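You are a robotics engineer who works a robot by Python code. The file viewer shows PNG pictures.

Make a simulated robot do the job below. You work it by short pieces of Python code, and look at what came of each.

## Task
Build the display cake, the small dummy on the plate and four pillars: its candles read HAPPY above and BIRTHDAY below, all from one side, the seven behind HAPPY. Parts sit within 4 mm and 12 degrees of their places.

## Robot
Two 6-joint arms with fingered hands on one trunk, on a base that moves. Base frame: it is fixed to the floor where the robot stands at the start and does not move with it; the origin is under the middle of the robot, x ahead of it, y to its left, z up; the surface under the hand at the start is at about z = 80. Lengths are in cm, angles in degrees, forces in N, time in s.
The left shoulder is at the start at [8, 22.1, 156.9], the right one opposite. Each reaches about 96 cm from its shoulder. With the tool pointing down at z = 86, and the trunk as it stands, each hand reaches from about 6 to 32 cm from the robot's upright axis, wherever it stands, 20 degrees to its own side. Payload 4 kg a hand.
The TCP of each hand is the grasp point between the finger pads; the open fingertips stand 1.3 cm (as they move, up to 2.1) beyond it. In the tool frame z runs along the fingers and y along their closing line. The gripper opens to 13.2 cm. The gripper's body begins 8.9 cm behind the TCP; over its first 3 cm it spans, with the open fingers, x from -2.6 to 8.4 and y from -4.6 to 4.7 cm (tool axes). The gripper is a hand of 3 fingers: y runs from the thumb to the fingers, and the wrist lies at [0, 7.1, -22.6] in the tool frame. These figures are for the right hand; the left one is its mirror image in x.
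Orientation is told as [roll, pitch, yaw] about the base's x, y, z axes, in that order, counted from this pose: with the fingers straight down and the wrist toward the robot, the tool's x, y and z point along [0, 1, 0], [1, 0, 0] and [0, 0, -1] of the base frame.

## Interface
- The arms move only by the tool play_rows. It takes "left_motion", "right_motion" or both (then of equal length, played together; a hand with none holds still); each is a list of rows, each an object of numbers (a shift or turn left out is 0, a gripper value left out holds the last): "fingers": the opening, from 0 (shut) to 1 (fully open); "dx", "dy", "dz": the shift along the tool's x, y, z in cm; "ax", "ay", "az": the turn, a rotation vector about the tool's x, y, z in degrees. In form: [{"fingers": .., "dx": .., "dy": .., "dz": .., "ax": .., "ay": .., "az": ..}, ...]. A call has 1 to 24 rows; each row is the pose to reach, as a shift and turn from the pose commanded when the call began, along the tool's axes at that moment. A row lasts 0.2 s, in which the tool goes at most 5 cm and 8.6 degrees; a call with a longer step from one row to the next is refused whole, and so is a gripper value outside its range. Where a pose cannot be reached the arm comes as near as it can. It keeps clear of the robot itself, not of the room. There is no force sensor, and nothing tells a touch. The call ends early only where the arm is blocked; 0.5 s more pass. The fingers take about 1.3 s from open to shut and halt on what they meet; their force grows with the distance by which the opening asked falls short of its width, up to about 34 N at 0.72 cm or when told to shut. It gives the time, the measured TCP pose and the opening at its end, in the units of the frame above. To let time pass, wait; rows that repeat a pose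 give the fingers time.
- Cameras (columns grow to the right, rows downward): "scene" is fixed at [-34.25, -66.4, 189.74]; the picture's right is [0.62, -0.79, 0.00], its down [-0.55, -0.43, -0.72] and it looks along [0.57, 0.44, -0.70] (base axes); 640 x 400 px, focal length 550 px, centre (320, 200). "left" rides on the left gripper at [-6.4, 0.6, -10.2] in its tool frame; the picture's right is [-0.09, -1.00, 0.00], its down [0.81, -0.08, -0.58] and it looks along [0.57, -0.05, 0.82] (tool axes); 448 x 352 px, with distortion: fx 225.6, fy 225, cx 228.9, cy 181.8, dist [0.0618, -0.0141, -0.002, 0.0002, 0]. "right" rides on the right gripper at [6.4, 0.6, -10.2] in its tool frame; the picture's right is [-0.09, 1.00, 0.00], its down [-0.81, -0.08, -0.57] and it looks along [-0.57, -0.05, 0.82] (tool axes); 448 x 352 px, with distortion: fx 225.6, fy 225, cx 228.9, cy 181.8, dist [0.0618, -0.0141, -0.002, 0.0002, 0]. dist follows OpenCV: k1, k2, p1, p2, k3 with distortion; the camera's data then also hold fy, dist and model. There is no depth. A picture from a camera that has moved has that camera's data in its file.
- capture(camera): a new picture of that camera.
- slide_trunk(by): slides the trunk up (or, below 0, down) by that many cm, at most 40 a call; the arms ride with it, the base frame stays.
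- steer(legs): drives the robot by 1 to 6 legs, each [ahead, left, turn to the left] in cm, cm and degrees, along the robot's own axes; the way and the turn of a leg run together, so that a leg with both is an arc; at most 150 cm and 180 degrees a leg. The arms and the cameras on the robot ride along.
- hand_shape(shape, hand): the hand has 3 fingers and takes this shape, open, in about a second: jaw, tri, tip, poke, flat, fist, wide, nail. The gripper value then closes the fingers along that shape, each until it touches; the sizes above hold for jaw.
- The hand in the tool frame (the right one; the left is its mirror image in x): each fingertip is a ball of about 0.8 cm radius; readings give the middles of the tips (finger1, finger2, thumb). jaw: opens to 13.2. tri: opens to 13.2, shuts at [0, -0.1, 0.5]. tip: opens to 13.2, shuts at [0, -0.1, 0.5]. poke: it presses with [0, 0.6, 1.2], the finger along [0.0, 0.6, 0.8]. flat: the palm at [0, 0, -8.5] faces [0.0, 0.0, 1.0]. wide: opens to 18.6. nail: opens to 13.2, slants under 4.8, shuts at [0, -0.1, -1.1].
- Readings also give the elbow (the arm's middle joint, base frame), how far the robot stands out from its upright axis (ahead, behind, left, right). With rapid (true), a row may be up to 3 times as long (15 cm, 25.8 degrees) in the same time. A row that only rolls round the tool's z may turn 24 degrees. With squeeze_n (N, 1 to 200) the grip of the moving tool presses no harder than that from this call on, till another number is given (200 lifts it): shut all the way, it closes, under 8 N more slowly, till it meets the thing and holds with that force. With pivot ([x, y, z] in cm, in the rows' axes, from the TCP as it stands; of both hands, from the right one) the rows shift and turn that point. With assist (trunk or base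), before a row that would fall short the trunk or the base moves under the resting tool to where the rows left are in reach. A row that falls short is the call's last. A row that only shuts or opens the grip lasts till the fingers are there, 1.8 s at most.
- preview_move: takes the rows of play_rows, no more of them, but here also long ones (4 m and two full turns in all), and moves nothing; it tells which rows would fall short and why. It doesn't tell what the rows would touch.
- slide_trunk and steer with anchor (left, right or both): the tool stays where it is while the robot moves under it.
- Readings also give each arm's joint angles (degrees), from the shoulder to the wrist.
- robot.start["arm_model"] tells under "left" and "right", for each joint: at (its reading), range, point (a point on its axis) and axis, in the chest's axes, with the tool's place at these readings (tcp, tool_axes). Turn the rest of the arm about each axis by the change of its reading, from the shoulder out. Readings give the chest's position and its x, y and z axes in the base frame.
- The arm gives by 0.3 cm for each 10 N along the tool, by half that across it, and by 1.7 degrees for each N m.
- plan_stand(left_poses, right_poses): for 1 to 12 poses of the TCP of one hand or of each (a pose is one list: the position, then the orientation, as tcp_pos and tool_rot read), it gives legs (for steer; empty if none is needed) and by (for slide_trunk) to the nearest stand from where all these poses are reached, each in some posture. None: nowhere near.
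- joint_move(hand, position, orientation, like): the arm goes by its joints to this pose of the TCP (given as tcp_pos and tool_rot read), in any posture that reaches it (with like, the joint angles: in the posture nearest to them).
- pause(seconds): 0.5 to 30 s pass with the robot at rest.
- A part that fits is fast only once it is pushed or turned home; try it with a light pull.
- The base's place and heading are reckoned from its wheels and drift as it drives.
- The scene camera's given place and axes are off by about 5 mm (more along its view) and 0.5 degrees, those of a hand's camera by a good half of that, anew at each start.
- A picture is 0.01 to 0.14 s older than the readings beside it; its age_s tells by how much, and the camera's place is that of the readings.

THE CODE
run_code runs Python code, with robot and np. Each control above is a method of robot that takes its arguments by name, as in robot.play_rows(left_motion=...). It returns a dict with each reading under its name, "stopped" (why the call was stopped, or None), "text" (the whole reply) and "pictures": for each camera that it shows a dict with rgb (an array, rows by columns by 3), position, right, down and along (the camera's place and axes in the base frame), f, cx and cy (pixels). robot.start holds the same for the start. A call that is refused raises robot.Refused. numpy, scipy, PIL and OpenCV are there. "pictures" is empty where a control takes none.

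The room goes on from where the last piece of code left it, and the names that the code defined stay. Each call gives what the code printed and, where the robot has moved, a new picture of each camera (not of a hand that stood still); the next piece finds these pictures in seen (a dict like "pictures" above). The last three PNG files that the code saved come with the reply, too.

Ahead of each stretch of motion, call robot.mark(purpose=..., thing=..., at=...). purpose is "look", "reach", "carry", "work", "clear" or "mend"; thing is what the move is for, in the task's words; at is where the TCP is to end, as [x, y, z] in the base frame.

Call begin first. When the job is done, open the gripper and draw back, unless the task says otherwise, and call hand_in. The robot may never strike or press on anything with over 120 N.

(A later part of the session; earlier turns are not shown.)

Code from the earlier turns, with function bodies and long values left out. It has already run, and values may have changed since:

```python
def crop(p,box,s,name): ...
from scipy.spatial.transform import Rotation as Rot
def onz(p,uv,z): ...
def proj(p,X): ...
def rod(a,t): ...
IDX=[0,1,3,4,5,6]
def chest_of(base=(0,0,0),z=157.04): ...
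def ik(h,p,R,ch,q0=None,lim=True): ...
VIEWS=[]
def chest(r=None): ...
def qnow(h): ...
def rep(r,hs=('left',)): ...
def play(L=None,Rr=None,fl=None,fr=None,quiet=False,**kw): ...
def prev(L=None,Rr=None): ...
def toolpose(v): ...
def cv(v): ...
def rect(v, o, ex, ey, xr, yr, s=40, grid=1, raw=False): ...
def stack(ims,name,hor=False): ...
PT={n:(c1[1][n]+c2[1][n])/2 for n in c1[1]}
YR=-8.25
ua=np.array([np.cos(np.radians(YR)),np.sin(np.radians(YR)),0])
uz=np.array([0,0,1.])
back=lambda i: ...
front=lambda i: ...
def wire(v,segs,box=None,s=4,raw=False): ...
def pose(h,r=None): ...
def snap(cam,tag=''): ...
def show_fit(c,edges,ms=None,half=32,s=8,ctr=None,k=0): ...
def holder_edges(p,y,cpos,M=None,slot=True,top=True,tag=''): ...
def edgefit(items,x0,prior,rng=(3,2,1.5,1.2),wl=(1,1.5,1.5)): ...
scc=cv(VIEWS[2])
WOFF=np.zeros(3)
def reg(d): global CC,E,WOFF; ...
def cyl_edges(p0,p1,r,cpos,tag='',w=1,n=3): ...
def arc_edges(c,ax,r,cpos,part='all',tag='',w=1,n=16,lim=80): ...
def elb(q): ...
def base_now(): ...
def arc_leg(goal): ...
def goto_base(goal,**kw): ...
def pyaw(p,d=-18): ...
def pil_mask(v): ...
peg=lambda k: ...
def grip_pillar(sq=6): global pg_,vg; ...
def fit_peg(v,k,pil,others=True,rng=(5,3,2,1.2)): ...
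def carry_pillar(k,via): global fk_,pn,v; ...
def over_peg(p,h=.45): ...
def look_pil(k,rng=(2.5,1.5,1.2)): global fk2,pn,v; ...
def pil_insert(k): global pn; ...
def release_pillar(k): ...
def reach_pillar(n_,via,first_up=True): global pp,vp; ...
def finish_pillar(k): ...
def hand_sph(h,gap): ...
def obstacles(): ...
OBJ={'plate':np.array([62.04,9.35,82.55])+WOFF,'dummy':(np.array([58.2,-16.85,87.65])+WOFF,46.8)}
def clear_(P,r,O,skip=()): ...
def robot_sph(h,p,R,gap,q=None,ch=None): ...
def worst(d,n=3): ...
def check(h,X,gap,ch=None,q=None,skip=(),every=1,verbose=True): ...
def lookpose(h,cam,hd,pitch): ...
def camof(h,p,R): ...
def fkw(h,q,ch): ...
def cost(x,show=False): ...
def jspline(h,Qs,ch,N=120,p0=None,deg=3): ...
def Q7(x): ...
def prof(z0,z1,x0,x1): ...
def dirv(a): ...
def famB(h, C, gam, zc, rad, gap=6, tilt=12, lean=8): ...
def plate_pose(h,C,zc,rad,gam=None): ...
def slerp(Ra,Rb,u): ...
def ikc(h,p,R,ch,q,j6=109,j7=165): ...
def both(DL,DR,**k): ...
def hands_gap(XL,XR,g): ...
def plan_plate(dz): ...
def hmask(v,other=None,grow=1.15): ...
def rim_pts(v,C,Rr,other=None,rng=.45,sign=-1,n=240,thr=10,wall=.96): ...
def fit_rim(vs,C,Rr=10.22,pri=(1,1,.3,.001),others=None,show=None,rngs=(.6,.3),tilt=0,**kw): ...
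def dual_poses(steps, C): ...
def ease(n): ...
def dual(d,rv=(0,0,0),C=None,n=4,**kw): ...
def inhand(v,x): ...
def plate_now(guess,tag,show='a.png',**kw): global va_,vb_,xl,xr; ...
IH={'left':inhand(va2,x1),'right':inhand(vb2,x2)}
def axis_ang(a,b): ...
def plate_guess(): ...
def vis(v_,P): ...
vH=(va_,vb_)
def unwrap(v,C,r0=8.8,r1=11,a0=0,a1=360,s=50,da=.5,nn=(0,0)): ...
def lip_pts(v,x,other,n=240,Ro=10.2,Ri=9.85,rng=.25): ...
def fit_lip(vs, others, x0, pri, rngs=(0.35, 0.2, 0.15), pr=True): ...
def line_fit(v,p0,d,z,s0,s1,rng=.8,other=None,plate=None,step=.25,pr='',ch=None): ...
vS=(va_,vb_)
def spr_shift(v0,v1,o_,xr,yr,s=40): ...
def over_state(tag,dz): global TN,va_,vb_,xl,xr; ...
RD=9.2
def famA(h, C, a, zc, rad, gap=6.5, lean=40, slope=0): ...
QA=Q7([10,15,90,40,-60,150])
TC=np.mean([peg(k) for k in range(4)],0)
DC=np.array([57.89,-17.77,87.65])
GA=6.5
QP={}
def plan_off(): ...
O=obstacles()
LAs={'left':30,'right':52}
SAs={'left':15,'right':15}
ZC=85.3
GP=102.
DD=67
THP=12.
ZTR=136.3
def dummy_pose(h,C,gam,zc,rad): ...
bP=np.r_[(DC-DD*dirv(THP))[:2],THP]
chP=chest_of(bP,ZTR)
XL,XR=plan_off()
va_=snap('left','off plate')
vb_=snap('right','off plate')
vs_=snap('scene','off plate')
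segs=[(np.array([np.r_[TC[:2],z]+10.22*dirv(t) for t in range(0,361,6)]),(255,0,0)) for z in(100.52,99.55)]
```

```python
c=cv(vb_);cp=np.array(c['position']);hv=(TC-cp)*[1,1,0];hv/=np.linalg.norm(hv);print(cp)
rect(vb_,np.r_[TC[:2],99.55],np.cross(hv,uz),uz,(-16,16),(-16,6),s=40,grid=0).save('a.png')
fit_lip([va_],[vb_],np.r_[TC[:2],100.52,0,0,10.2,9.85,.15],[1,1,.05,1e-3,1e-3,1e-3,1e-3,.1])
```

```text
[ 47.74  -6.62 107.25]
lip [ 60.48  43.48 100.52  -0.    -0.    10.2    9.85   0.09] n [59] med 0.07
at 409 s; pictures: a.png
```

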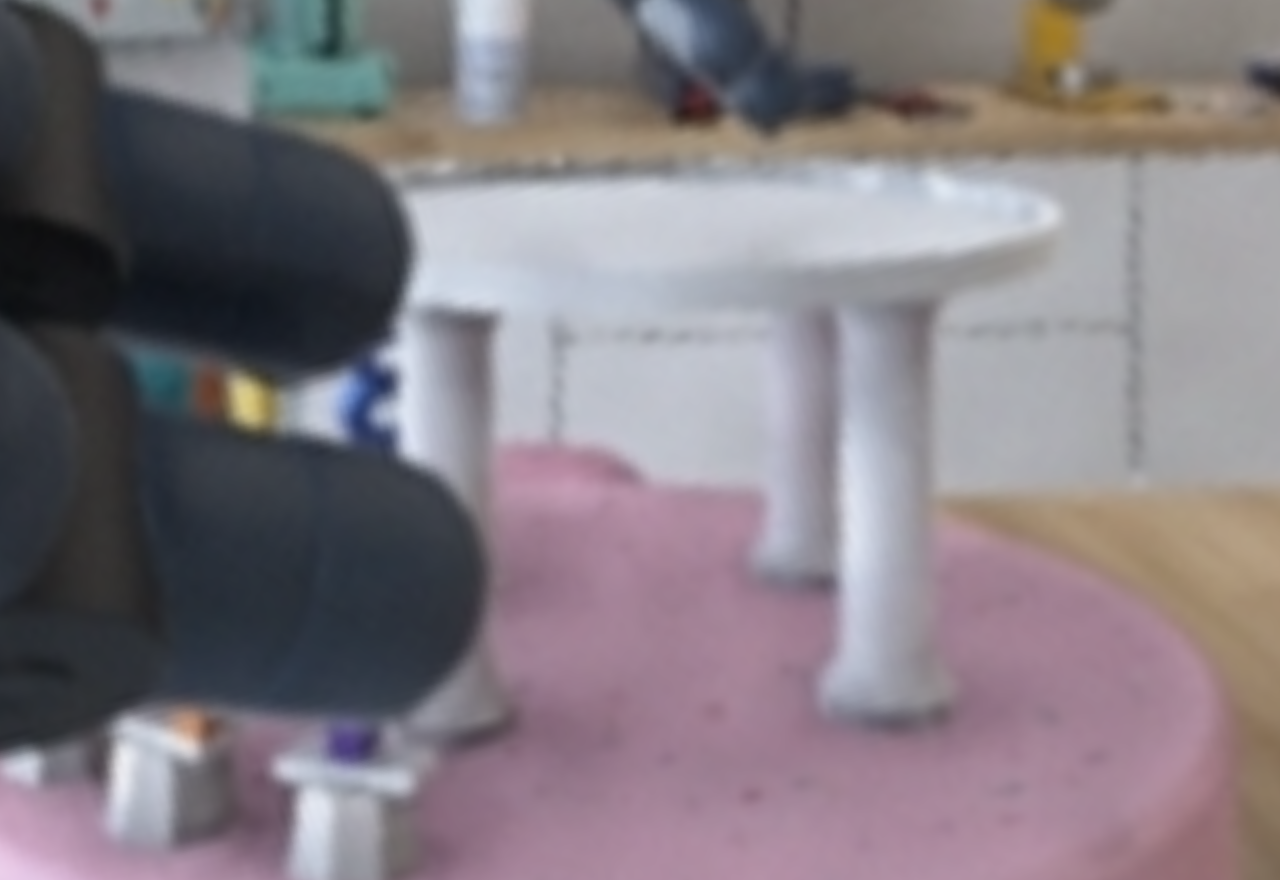

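```python
robot.mark(purpose='reach',thing='small dummy',at=list(dummy_pose('left',DC,GP,ZC,10)[0]))
b0=base_now();goto_base(tuple(bP))
va_=snap('left','above dummy');vb_=snap('right','above dummy')
def dummy_segs(C,a):
    aw=dirv(a);lf=np.cross(uz,aw);S=[(np.array([C+RD*dirv(t)-dz*uz for t in range(0,361,6)]),(255,0,0)) for dz in(0,7.05)]
    for q in [C-2.8*aw+(2-j)*3.61*lf for j in range(5)]+[C+4*aw]: S.append((np.array([q+1.7*uz+1.0*dirv(t) for t in range(0,361,45)]),(255,255,0)))
    return S
stack([wire(v_,dummy_segs(DC,46.6),s=2) for v_ in(va_,vb_)],'a.png',True)
```

```text
t413.1 stop=None trunk 157.4 | l [54.72, -2.82, 106.54] [28.2, 18.7, -175.3] gap 6.41 q [4, 14, 0, 85, 44, -49, 160] | r [60.41, -28.31, 106.13] [-50.5, 21.1, -161.9] gap 6.39 q [11, 18, 0, 68, 77, -54, 142]
base [ -7.72 -30.09  12.47] goal (np.float64(-7.645889249164981), np.float64(-31.700083284789876), np.float64(12.0))
at 413 s; pictures: scene, right, left, a.png
```

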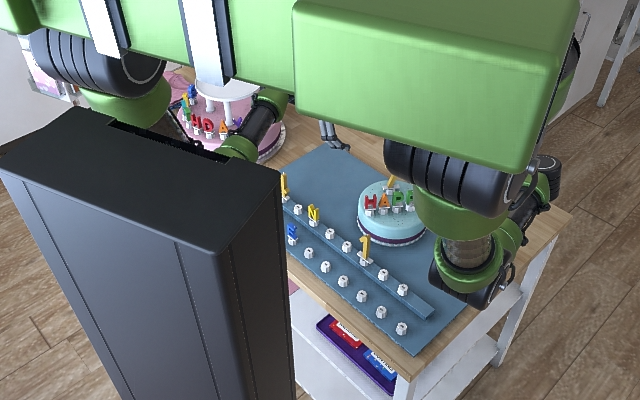

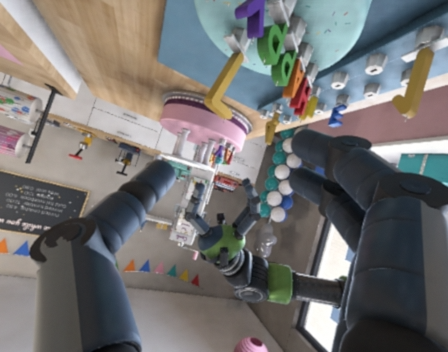

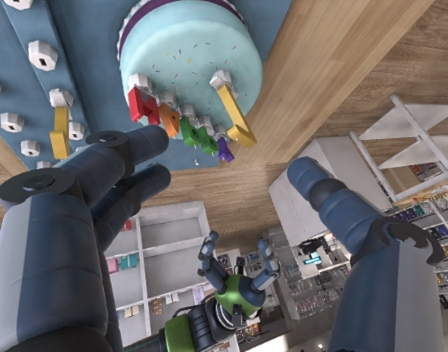

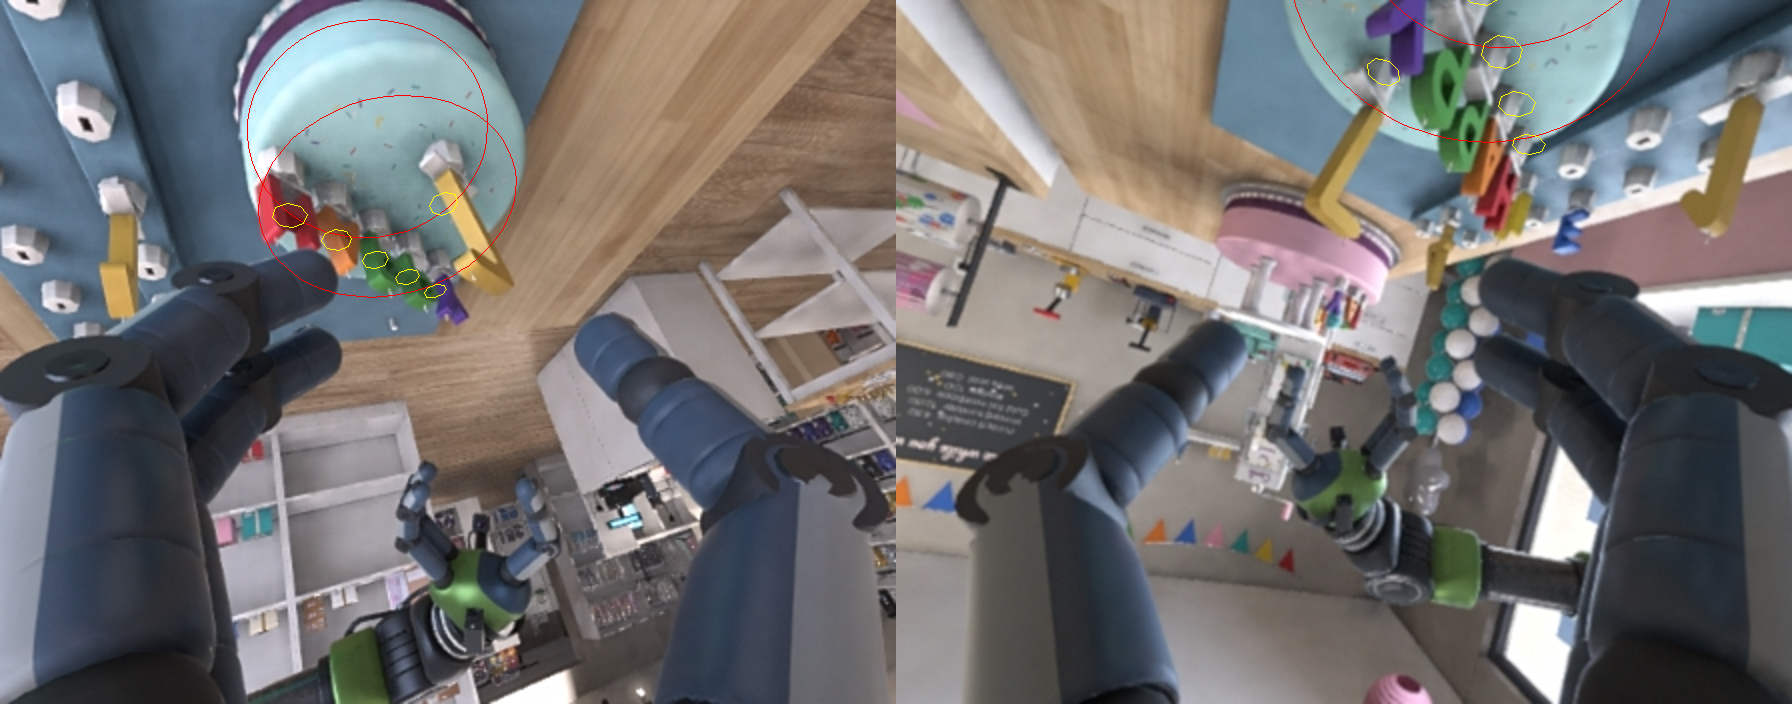

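```python
cL=cv(va_);cR=cv(vb_)
pts=[(cL,(42.5,61),83.9),(cL,(11.5,126),82.3),(cL,(30,150),82.3),(cL,(76,134),83.9),(cR,(377,70),83.9),(cR,(340.5,84),83.9),(cR,(372,93),82.3)]
for c,uv,z in pts:
    P=onz(c,uv,z);cands=[(n+str(i),f(i)) for i in range(9) for n,f in(('b',back),('f',front)) if abs(f(i)[2]-z)<.3];k=min(cands,key=lambda t:np.linalg.norm(t[1]+[0,2.7,0]-P));print(P,k[0],P-k[1])
```

```text
[ 41.2  -12.53  83.9 ] b5 [-0.08  2.35 -0.04]
[ 32.17 -23.61  82.3 ] f7 [ 0.09  2.47 -0.04]
[ 31.44 -29.34  82.3 ] f8 [ 0.25  2.88 -0.04]
[ 39.71 -24.64  83.9 ] b7 [ 0.21  2.52 -0.04]
[ 40.88 -12.88  83.9 ] b5 [-0.4   2.01 -0.04]
[42.02 -7.09 83.9 ] b4 [-0.15  1.66 -0.04]
[34.99 -6.16 82.3 ] f4 [ 0.24  1.51 -0.04]
at 413 s; pictures: none, as the robot has not moved
```

```python
def fit_rack(vs,items,x0,c0,pri=(.5,.5,1),rng=(5,3,2,1.2)):
    its=[]
    for v in vs:
        c=cv(v)
        def md(x,c=c):
            Eg=[]
            for k,q in enumerate(items):
                P=c0+rod(uz,x[2])@(q-c0)+[x[0],x[1],0];uv=proj(c,P)[0]
                if (P-c['position'])@np.array(c['along'])>5 and 0<uv[0]<448 and 0<uv[1]<352: Eg+=holder_edges(P,YR+x[2],c['position'],tag='o%d'%k)
            return Eg
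        its.append((c,hmask(v,None,1.05),md))
    x,e,ms=edgefit(its,x0,np.array(pri),rng=rng);print('rack',x.round(2),'rms %.2f n %d'%(e,len(ms)));return x
emp=[back(i) for i in(2,4,5,7,8)]+[front(i) for i in(4,5,6,7,8)]
for vs in([va_],[vb_],[va_,vb_]): xk=fit_rack(vs,emp,[0,2.3,0],DC*[1,1,0])
DC1=DC+[xk[0],xk[1],0];print(DC1)
stack([wire(v_,dummy_segs(DC1,46.6+xk[2]),(60,0,330,180),4) for v_ in(va_,vb_)],'a.png')
```

```text
rack [-0.1   2.37  0.24] rms 0.18 n 250
rack [0.01 2.35 0.33] rms 0.21 n 213
rack [-0.09  2.34  0.14] rms 0.23 n 464
[ 57.8  -15.43  87.65]
at 413 s; pictures: a.png
```

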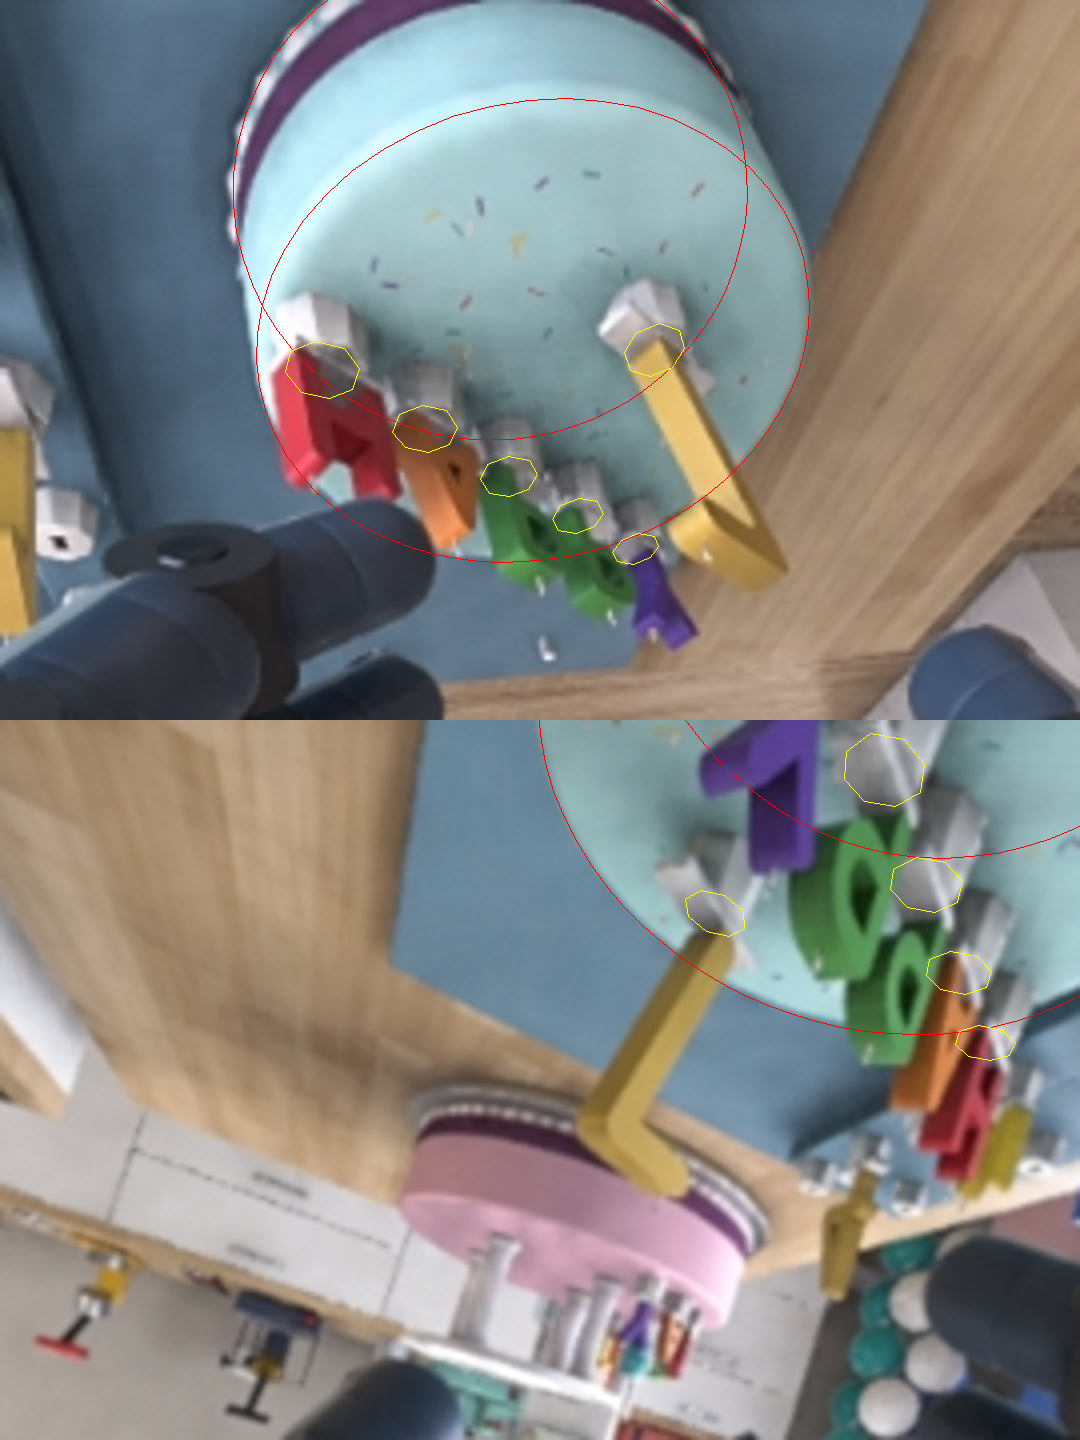

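```python
reg(xk[:2]);DC=DC1.copy();TC=np.mean([peg(k) for k in range(4)],0);DA=46.6+.2;OBJ['plate']=np.r_[TC[:2],100.55];OBJ['dummy']=(DC,DA);O=obstacles()
dz=np.mean([dummy_pose(h,DC,GP+.4,ZC+.3,13)[0][2]-pose(h)[0][2] for h in IH]);print(dz);m_=[]
for h in IH:
    p,R=pose(h);print(h,dummy_pose(h,DC,GP+.4,ZC,13)[0]-p-dz*uz);W={};c_,Rc_=chest()
    for u in np.linspace(0,1,15):
        for k,v_ in clear_(*robot_sph(h,p+u*dz*uz,R,GA,qnow(h),(c_+u*dz*uz,Rc_)),O).items(): W[k]=min(W.get(k,99),v_)
    print(worst(W,6));W.pop('table');m_.append(min(W.values()))
if min(m_)>1.7:
    rep(robot.slide_trunk(by=float(dz)),('left','right'));va_=snap('left','pre dummy');vb_=snap('right','pre dummy')
    stack([wire(v_,dummy_segs(DC,DA),s=2) for v_ in(va_,vb_)],'a.png',True)
```

```text
map offset [-0.19  1.41  0.  ]
-20.695843080852796
left [ 0.3   0.21 -0.37]
4 2.0 table 2.0 dummy 2.6 N 2.7 bh3 3.9 bk3 4.5
right [ 0.24  0.16 -0.23]
table 1.3 D4 2.7 dummy 2.9 D3 6.2 D2 8.5 D1 11.3
t416.2 stop=None trunk 136.9 | l [54.81, -3.05, 85.96] [28.1, 18.7, -175.3] gap 6.41 q [4, 14, 0, 85, 44, -48, 160] | r [60.27, -28.49, 85.52] [-50.5, 21.1, -162.0] gap 6.39 q [11, 18, 0, 68, 77, -54, 142]
at 416 s; pictures: scene, right, left, a.png
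```

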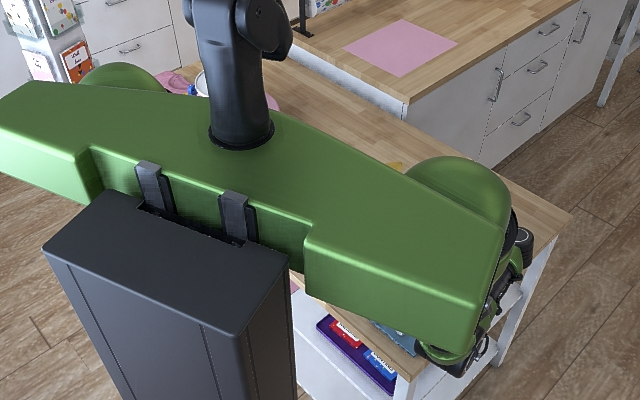

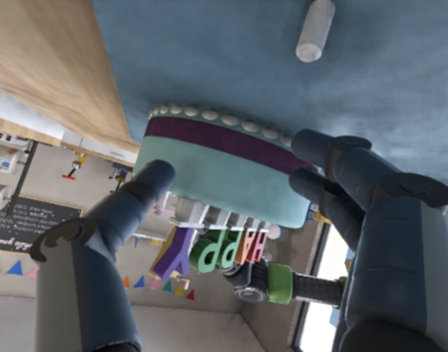

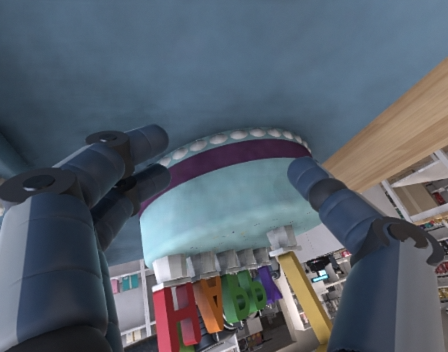

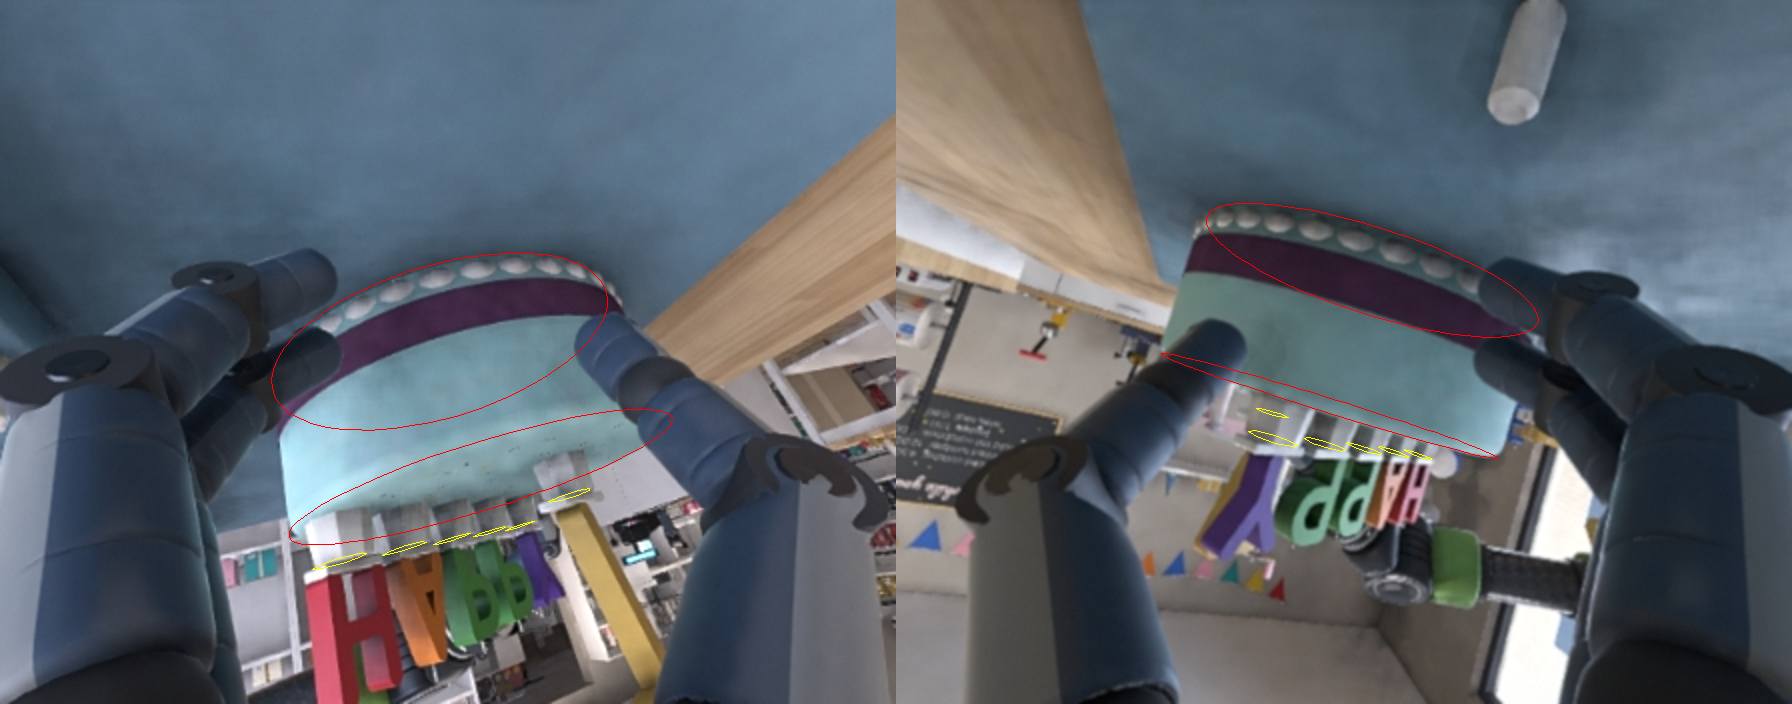

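```python
_obs0=obstacles
def obstacles():
    O=_obs0()
    for n in('p1','p2','p3','p4'): O[n]=((PT[n]+WOFF)[:2],.45,80,83.7)
    return O
O=obstacles();print(worst(clear_(*robot_sph('right',*pose('right'),GA),O),5))
def nrm(t): n_=np.r_[np.radians(t),1];return n_/np.linalg.norm(n_)
def dum_edges(B,ax,Rr,h1,h2,cp,tag=''):
    # B: bottom centre
    d=np.linalg.norm(np.cross(cp-B,ax));lim=np.degrees(np.arccos(Rr/d))-8
    return arc_edges(B+h1*ax,ax,Rr+.03,cp,'near',tag+'r1',n=48,lim=lim,w=.6)+arc_edges(B+h2*ax,ax,Rr+.03,cp,'near',tag+'r2',n=48,lim=lim)+cyl_edges(B+(h2+.3)*ax,B+6.0*ax,Rr,cp,tag+'s',w=2,n=5)
def fit_dummy(vs,x0,pri,rng=(6,4,2,1.2),show=None):
    its=[]
    for v in vs:
        c=cv(v);its.append((c,hmask(v,None,1.0),lambda x,c=c:dum_edges(x[:3],nrm(x[3:5]),x[5],x[6],x[7],np.array(c['position']))))
    x,e,ms=edgefit(its,x0,np.array(pri,float),rng=rng);print('dummy',x.round(2),'rms %.2f n %d sil %s'%(e,len(ms),[sum(m[0]==k and m[1].startswith('l%d'%sg) for m in ms) for k in range(len(vs)) for sg in(-1,1)]))
    if show: stack([show_fit(it[0],it[2](x),ms,half=115,s=4,k=k) for k,it in enumerate(its[:2])],show,True)
    return x
vab=[v for v in VIEWS if v['tag']=='above dummy'];B0=np.r_[DC[:2],80.6]
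xd=fit_dummy([va_,vb_,vab[0]],np.r_[B0,0,0,9.45,1.1,2.9],[.5,.5,1e-3,1e-3,1e-3,.3,.4,.4],show='a.png')
for v_ in(va_,vb_): fit_dummy([v_],xd,[.5,.5,.2,1e-3,1e-3,1e-3,1e-3,1e-3],rng=(3,2,1.2))
```

```text
p3 1.2 table 1.3 p2 2.3 D4 2.9 dummy 3.0
dummy [ 57.87 -15.43  80.6    0.    -0.     9.33   1.37   3.12] rms 0.18 n 489 sil [0, 0, 0, 15, 5, 6]
dummy [ 57.89 -15.37  80.64   0.    -0.     9.33   1.37   3.12] rms 0.08 n 169 sil [0, 0]
dummy [ 57.86 -15.42  80.59   0.    -0.     9.33   1.37   3.12] rms 0.10 n 192 sil [0, 15]
at 416 s; pictures: a.png
```

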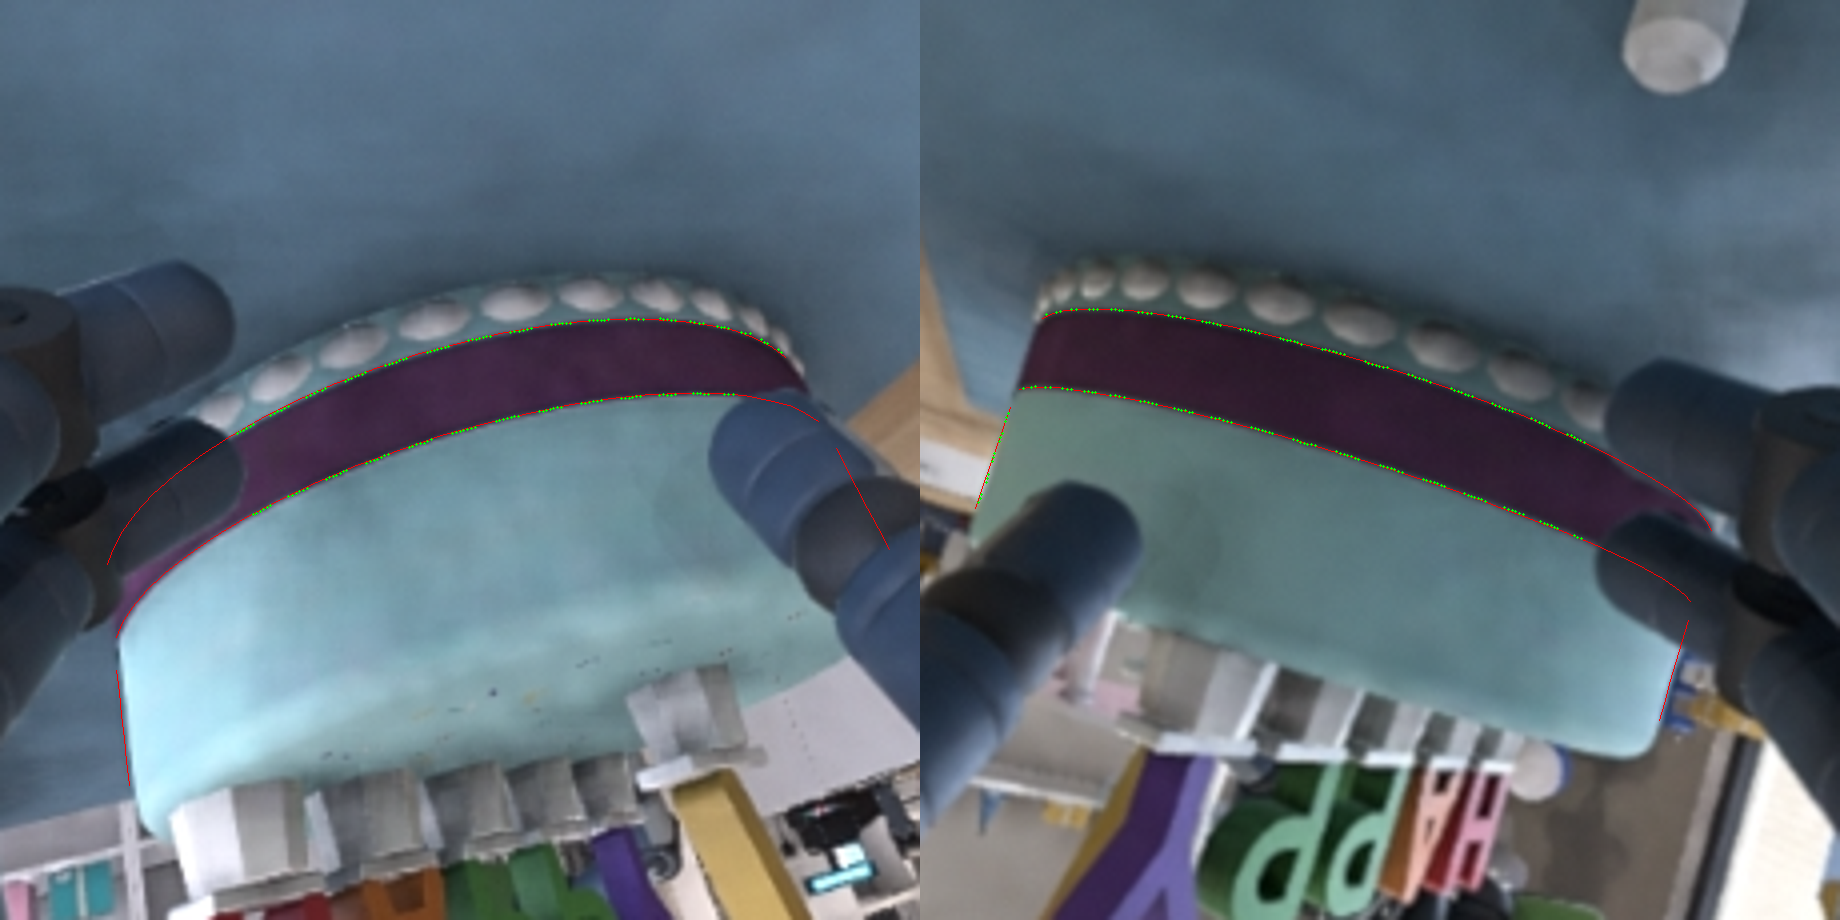

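```python
RD=9.33;DC=np.r_[57.87,-15.41,87.65];OBJ['dummy']=(DC,DA);XD0=xd.copy();GP2=GP+.4;ZCs={'left':85.3,'right':85.45}
rs=[12.6,11.8,11.0,10.5,10.2,9.95,9.75,9.6,9.6]
XL=[dummy_pose('left',DC,GP2,ZCs['left']+(.15 if i==0 else 0),r_) for i,r_ in enumerate(rs)];XR=[dummy_pose('right',DC,GP2,ZCs['right'],r_) for r_ in rs];m_=[]
for h,X in(('left',XL),('right',XR)): Q,W=check(h,X,GA,skip=('dummy',),verbose=False);print(Q[-1][IDX].round(0),worst(W,5))
t=prev(L=XL,Rr=XR)['text'];print(t[:30])
def grip_state(tag,guess,show=None,pri=(.6,.6,.6,2,2)):
    global va_,vb_,xd
    va_=snap('left',tag);vb_=snap('right',tag);xd=fit_dummy([va_,vb_],np.r_[guess,0,0,XD0[5:]],list(pri)+[1e-3]*3,rng=(5,3,2,1.2),show=show);ax=nrm(xd[3:5]);out=[]
    for v_,i in((va_,1),(vb_,1)):
        p,R=toolpose(v_);T=p+v_['tips']@R.T-xd[:3];hh=T@ax;rr=np.linalg.norm(T-hh[:,None]*ax,axis=1);out.append(np.degrees(np.arctan2(T[:,1],T[:,0]))[[i,2]].mean())
        print(' ',v_['cam'],'tip radius',rr,'height',hh,'az',np.degrees(np.arctan2(T[:,1],T[:,0])).round(1),'tips y',v_['tips'][:,1],'in hand',inhand(v_,xd))
    return out
if t.startswith('every row'):
    robot.mark(purpose='reach',thing='small dummy',at=list(XL[-1][0]));play(L=XL,Rr=XR);az0=grip_state('dummy held',XD0[:3])
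    for v_,X in((va_,XL),(vb_,XR)): p,R=toolpose(v_);print('lag world',p-X[-1][0],'rot',np.degrees(Rot.from_matrix(R@X[-1][1].T).as_rotvec()))
```

```text
[  0.  15.  82.  42. -45. 162.] table 1.7 4 2.5 N 3.2 D0 3.2 seven1 3.5
[  6.  19.  66.  77. -49. 142.] D4 0.3 table 1.2 p2 1.4 p3 1.5 D3 3.5
every row is in reach
left fin
t418.6 stop=None trunk 136.9 | l [55.73, -5.57, 85.45] [27.8, 18.5, -175.1] gap 6.54 q [1, 14, 0, 84, 42, -45, 162] | r [60.13, -24.94, 85.37] [-50.3, 21.1, -162.1] gap 6.57 q [7, 18, 0, 68, 76, -50, 143]
dummy [ 57.89 -15.39  80.58  -0.25   0.58   9.33   1.37   3.12] rms 0.16 n 411 sil [10, 0, 0, 20]
  left tip radius [11.84 10.16 10.06] height [2.59 3.65 5.8 ] az [119.  126.7  79.4] tips y [ 4.02  4.18 -4.16] in hand [6.48 0.22 9.02]
  right tip radius [11.05 10.06 10.16] height [1.97 3.69 5.82] az [ -93.6 -101.7  -53.6] tips y [ 4.01  4.25 -4.13] in hand [-2.7   1.   10.59]
lag world [-0.2   0.53 -0.08] rot [-0.08  0.2   0.32]
lag world [ 0.18 -0.37  0.01] rot [ 0.01  0.28 -0.37]
at 419 s; pictures: scene, right, left
```

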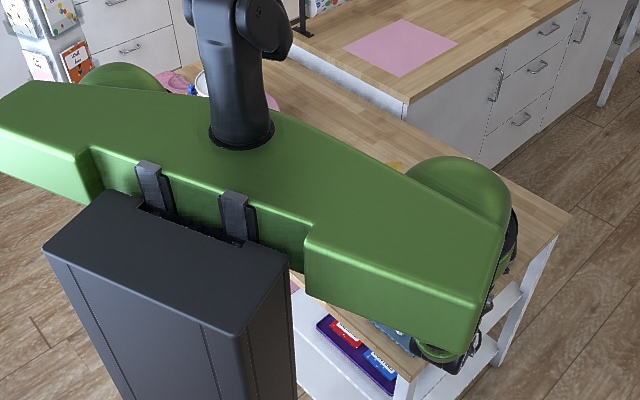

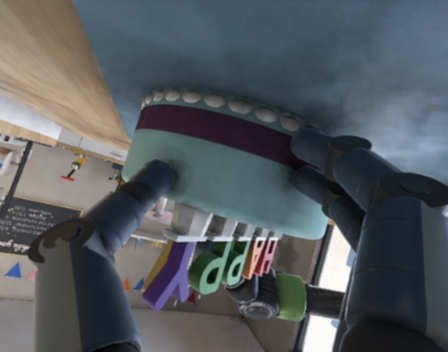

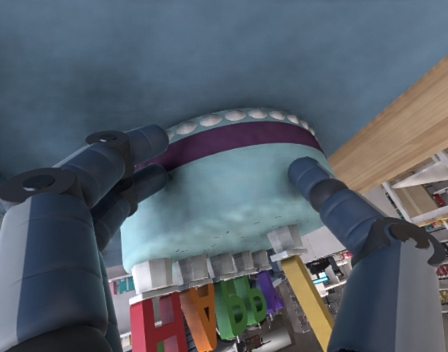

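```python
IHD={v_['cam']:inhand(v_,xd) for v_ in(va_,vb_)}
def dummy_guess(): return np.mean([pose(h)[0]+pose(h)[1]@IHD[h] for h in IHD],0)
def span(): return np.linalg.norm(toolpose(va_)[0]-toolpose(vb_)[0])
SP0=span();print(SP0)
robot.mark(purpose='carry',thing='small dummy',at=list(pose('left')[0]+2*uz))
rep(robot.slide_trunk(by=2),('left','right'));az1=grip_state('dummy lifted',dummy_guess(),show='a.png');print(span(),az0,az1)
```

```text
19.938587070221704
t419.7 stop=None trunk 138.8 | l [55.81, -5.62, 87.26] [27.6, 18.5, -175.0] gap 6.57 q [0, 14, 0, 84, 41, -46, 163] | r [60.15, -24.96, 87.15] [-50.5, 21.0, -162.3] gap 6.65 q [7, 18, 0, 69, 76, -49, 144]
dummy [ 58.77 -15.07  81.82  -7.65  -2.03   9.33   1.37   3.12] rms 0.14 n 439 sil [8, 0, 0, 20]
  left tip radius [11.85 10.1  10.1 ] height [3.59 4.76 5.9 ] az [122.9 130.5  82.6] tips y [ 4.02  4.07 -4.35] in hand [ 5.89 -0.3   9.64]
  right tip radius [11.21 10.08 10.14] height [3.17 5.1  6.02] az [ -97.5 -105.2  -57.2] tips y [ 4.01  4.12 -4.29] in hand [-2.09  0.44 11.09]
19.86757768042704 [np.float64(103.04636429893998), np.float64(-77.66649595019443)] [np.float64(106.55590190190465), np.float64(-81.19498506008274)]
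at 420 s; pictures: scene, right, left, a.png
```

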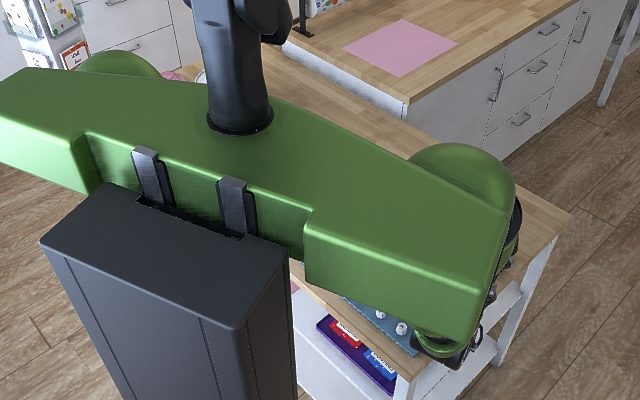

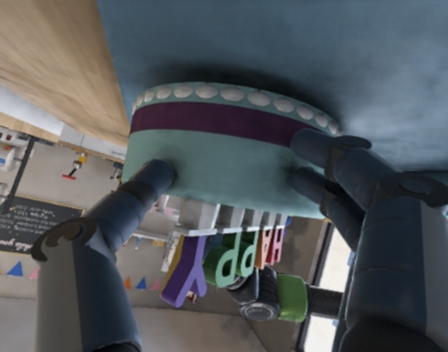

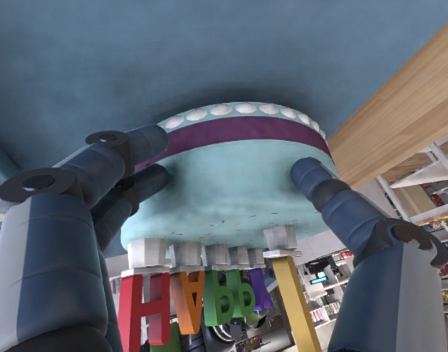

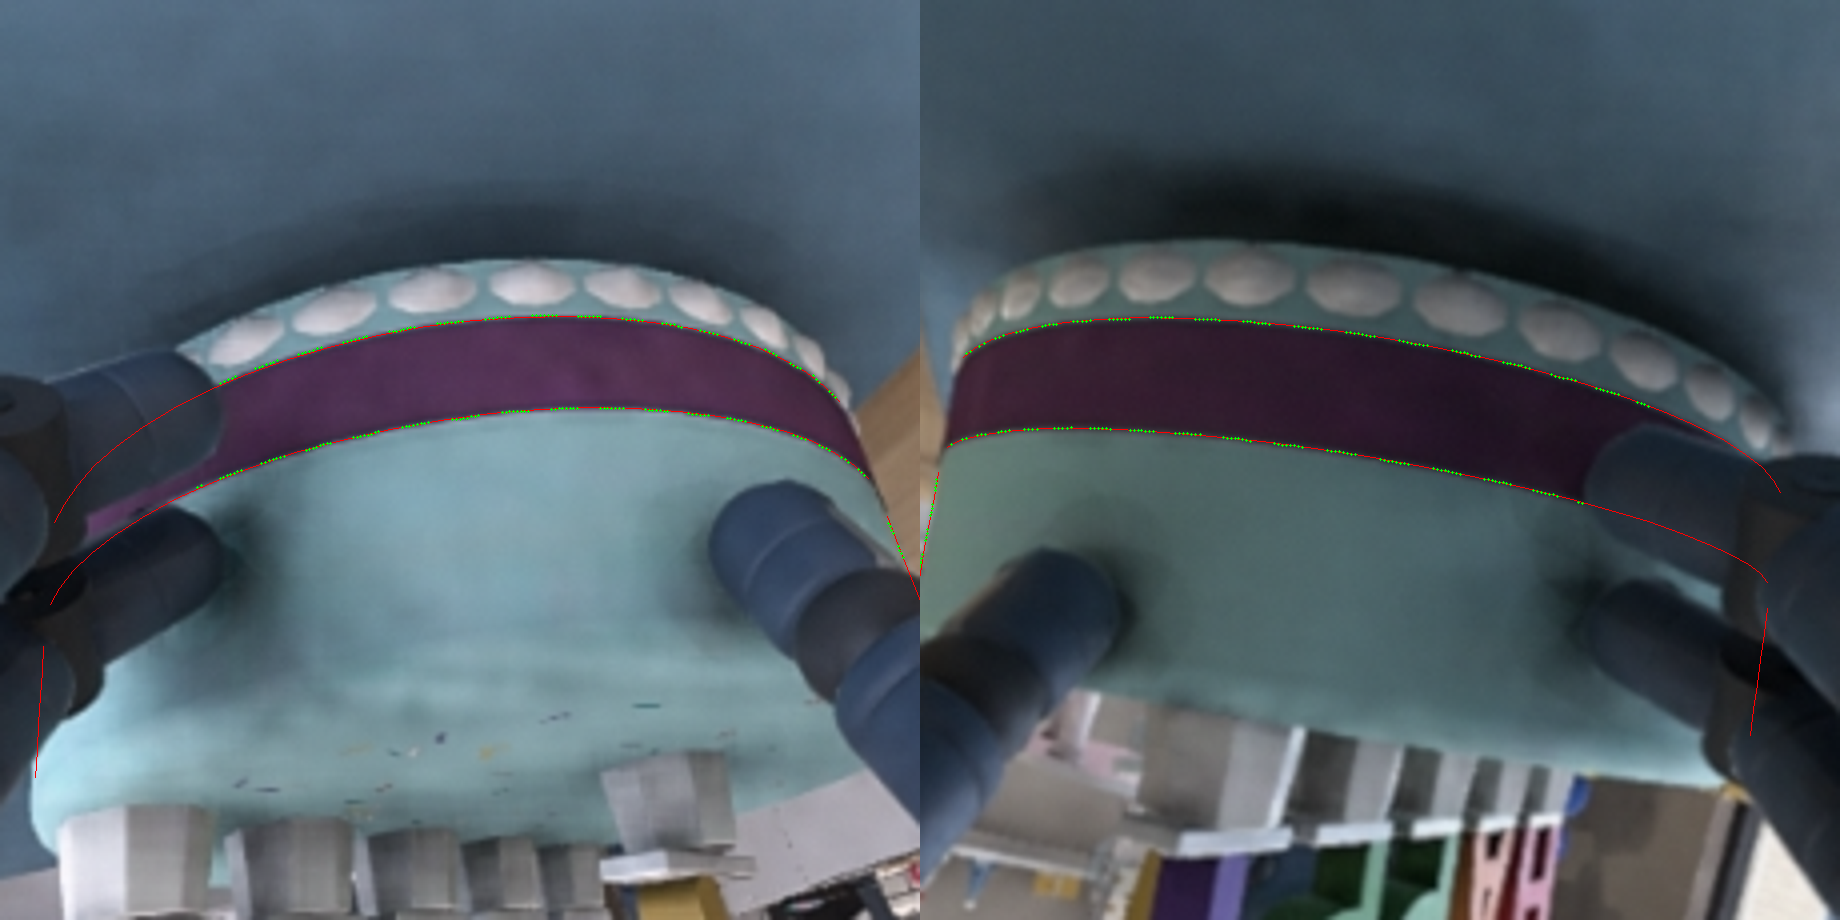

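```python
vh=[v for v in VIEWS if v['tag']=='dummy held'];vp_=[v for v in VIEWS if v['tag']=='pre dummy']
for a,b,c_,X in zip(vp_,vh,(va_,vb_),(XL,XR)):
    print(a['cam'],'free',a['tips'].tolist(),'\n held',b['tips'].tolist(),'\n lifted',c_['tips'].tolist())
    for v_,dz in((b,0),(c_,2)): p,R=toolpose(v_);print('  lag',p-X[-1][0]-dz*uz,'in tool',(p-X[-1][0]-dz*uz)@R,'rot',np.degrees(Rot.from_matrix(R@X[-1][1].T).as_rotvec()))
r=robot.capture(camera='left');print(r['text'][:900])
```

```text
left free [[-1.3, 4.02, 0.54], [1.21, 4.06, 0.45], [-0.01, -4.16, 0.45]] 
 held [[-1.3, 4.02, 0.54], [1.18, 4.18, 0.5], [-0.01, -4.16, 0.45]] 
 lifted [[-1.3, 4.02, 0.54], [1.15, 4.07, 0.52], [0.0, -4.35, 0.38]]
  lag [-0.2   0.53 -0.08] in tool [-0.5   0.17 -0.23] rot [-0.08  0.2   0.32]
  lag [-0.06  0.53 -0.19] in tool [-0.55  0.08 -0.09] rot [0.05 0.29 0.52]
right free [[1.25, 4.01, 0.52], [-1.16, 4.03, 0.51], [-0.04, -4.1, 0.4]] 
 held [[1.25, 4.01, 0.52], [-1.21, 4.25, 0.49], [0.04, -4.13, 0.43]] 
 lifted [[1.25, 4.01, 0.52], [-1.27, 4.12, 0.44], [0.0, -4.29, 0.5]]
  lag [ 0.18 -0.37  0.01] in tool [ 0.27 -0.06 -0.31] rot [ 0.01  0.28 -0.37]
  lag [ 0.29 -0.31 -0.22] in tool [ 0.45 -0.09 -0.12] rot [ 0.1   0.34 -0.49]
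taken
at 420 s; pictures: none, as the robot has not moved
```

```python
robot.mark(purpose='mend',thing='small dummy',at=list(pose('left')[0]-2*uz))
rep(robot.slide_trunk(by=-2.1),('left','right'));az2=grip_state('dummy down',XD0[:3]+[.3,.1,.2],show='a.png',pri=(.6,.6,.6,4,4));print(span(),az2)
for v_,X in((va_,XL),(vb_,XR)): p,R=toolpose(v_);print('  lag',p-X[-1][0]+.1*uz,'rot',np.degrees(Rot.from_matrix(R@X[-1][1].T).as_rotvec()))
```

```text
t420.9 stop=None trunk 136.8 | l [55.73, -5.61, 85.47] [27.7, 18.4, -175.1] gap 6.42 q [0, 14, 0, 84, 41, -46, 163] | r [60.19, -24.94, 85.47] [-50.5, 21.0, -162.1] gap 6.64 q [7, 18, 0, 68, 76, -50, 144]
dummy [ 58.05 -15.38  80.6   -0.25   0.67   9.33   1.37   3.12] rms 0.17 n 419 sil [12, 0, 0, 20]
  left tip radius [11.65 10.17 10.09] height [2.99 3.74 5.99] az [117.5 127.2  79.9] tips y [ 3.54  4.21 -4.17] in hand [6.46 0.19 9.09]
  right tip radius [11.04 10.03 10.14] height [2.04 3.88 5.98] az [ -94.2 -101.9  -53.4] tips y [ 4.01  4.12 -4.29] in hand [-2.54  0.91 10.62]
19.899885227694863 [np.float64(103.53619057613307), np.float64(-77.66197015817077)]
  lag [-0.08  0.55  0.11] rot [0.   0.35 0.4 ]
  lag [ 0.22 -0.34  0.21] rot [ 0.13  0.42 -0.23]
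at 421 s; pictures: scene, right, left, a.png
```

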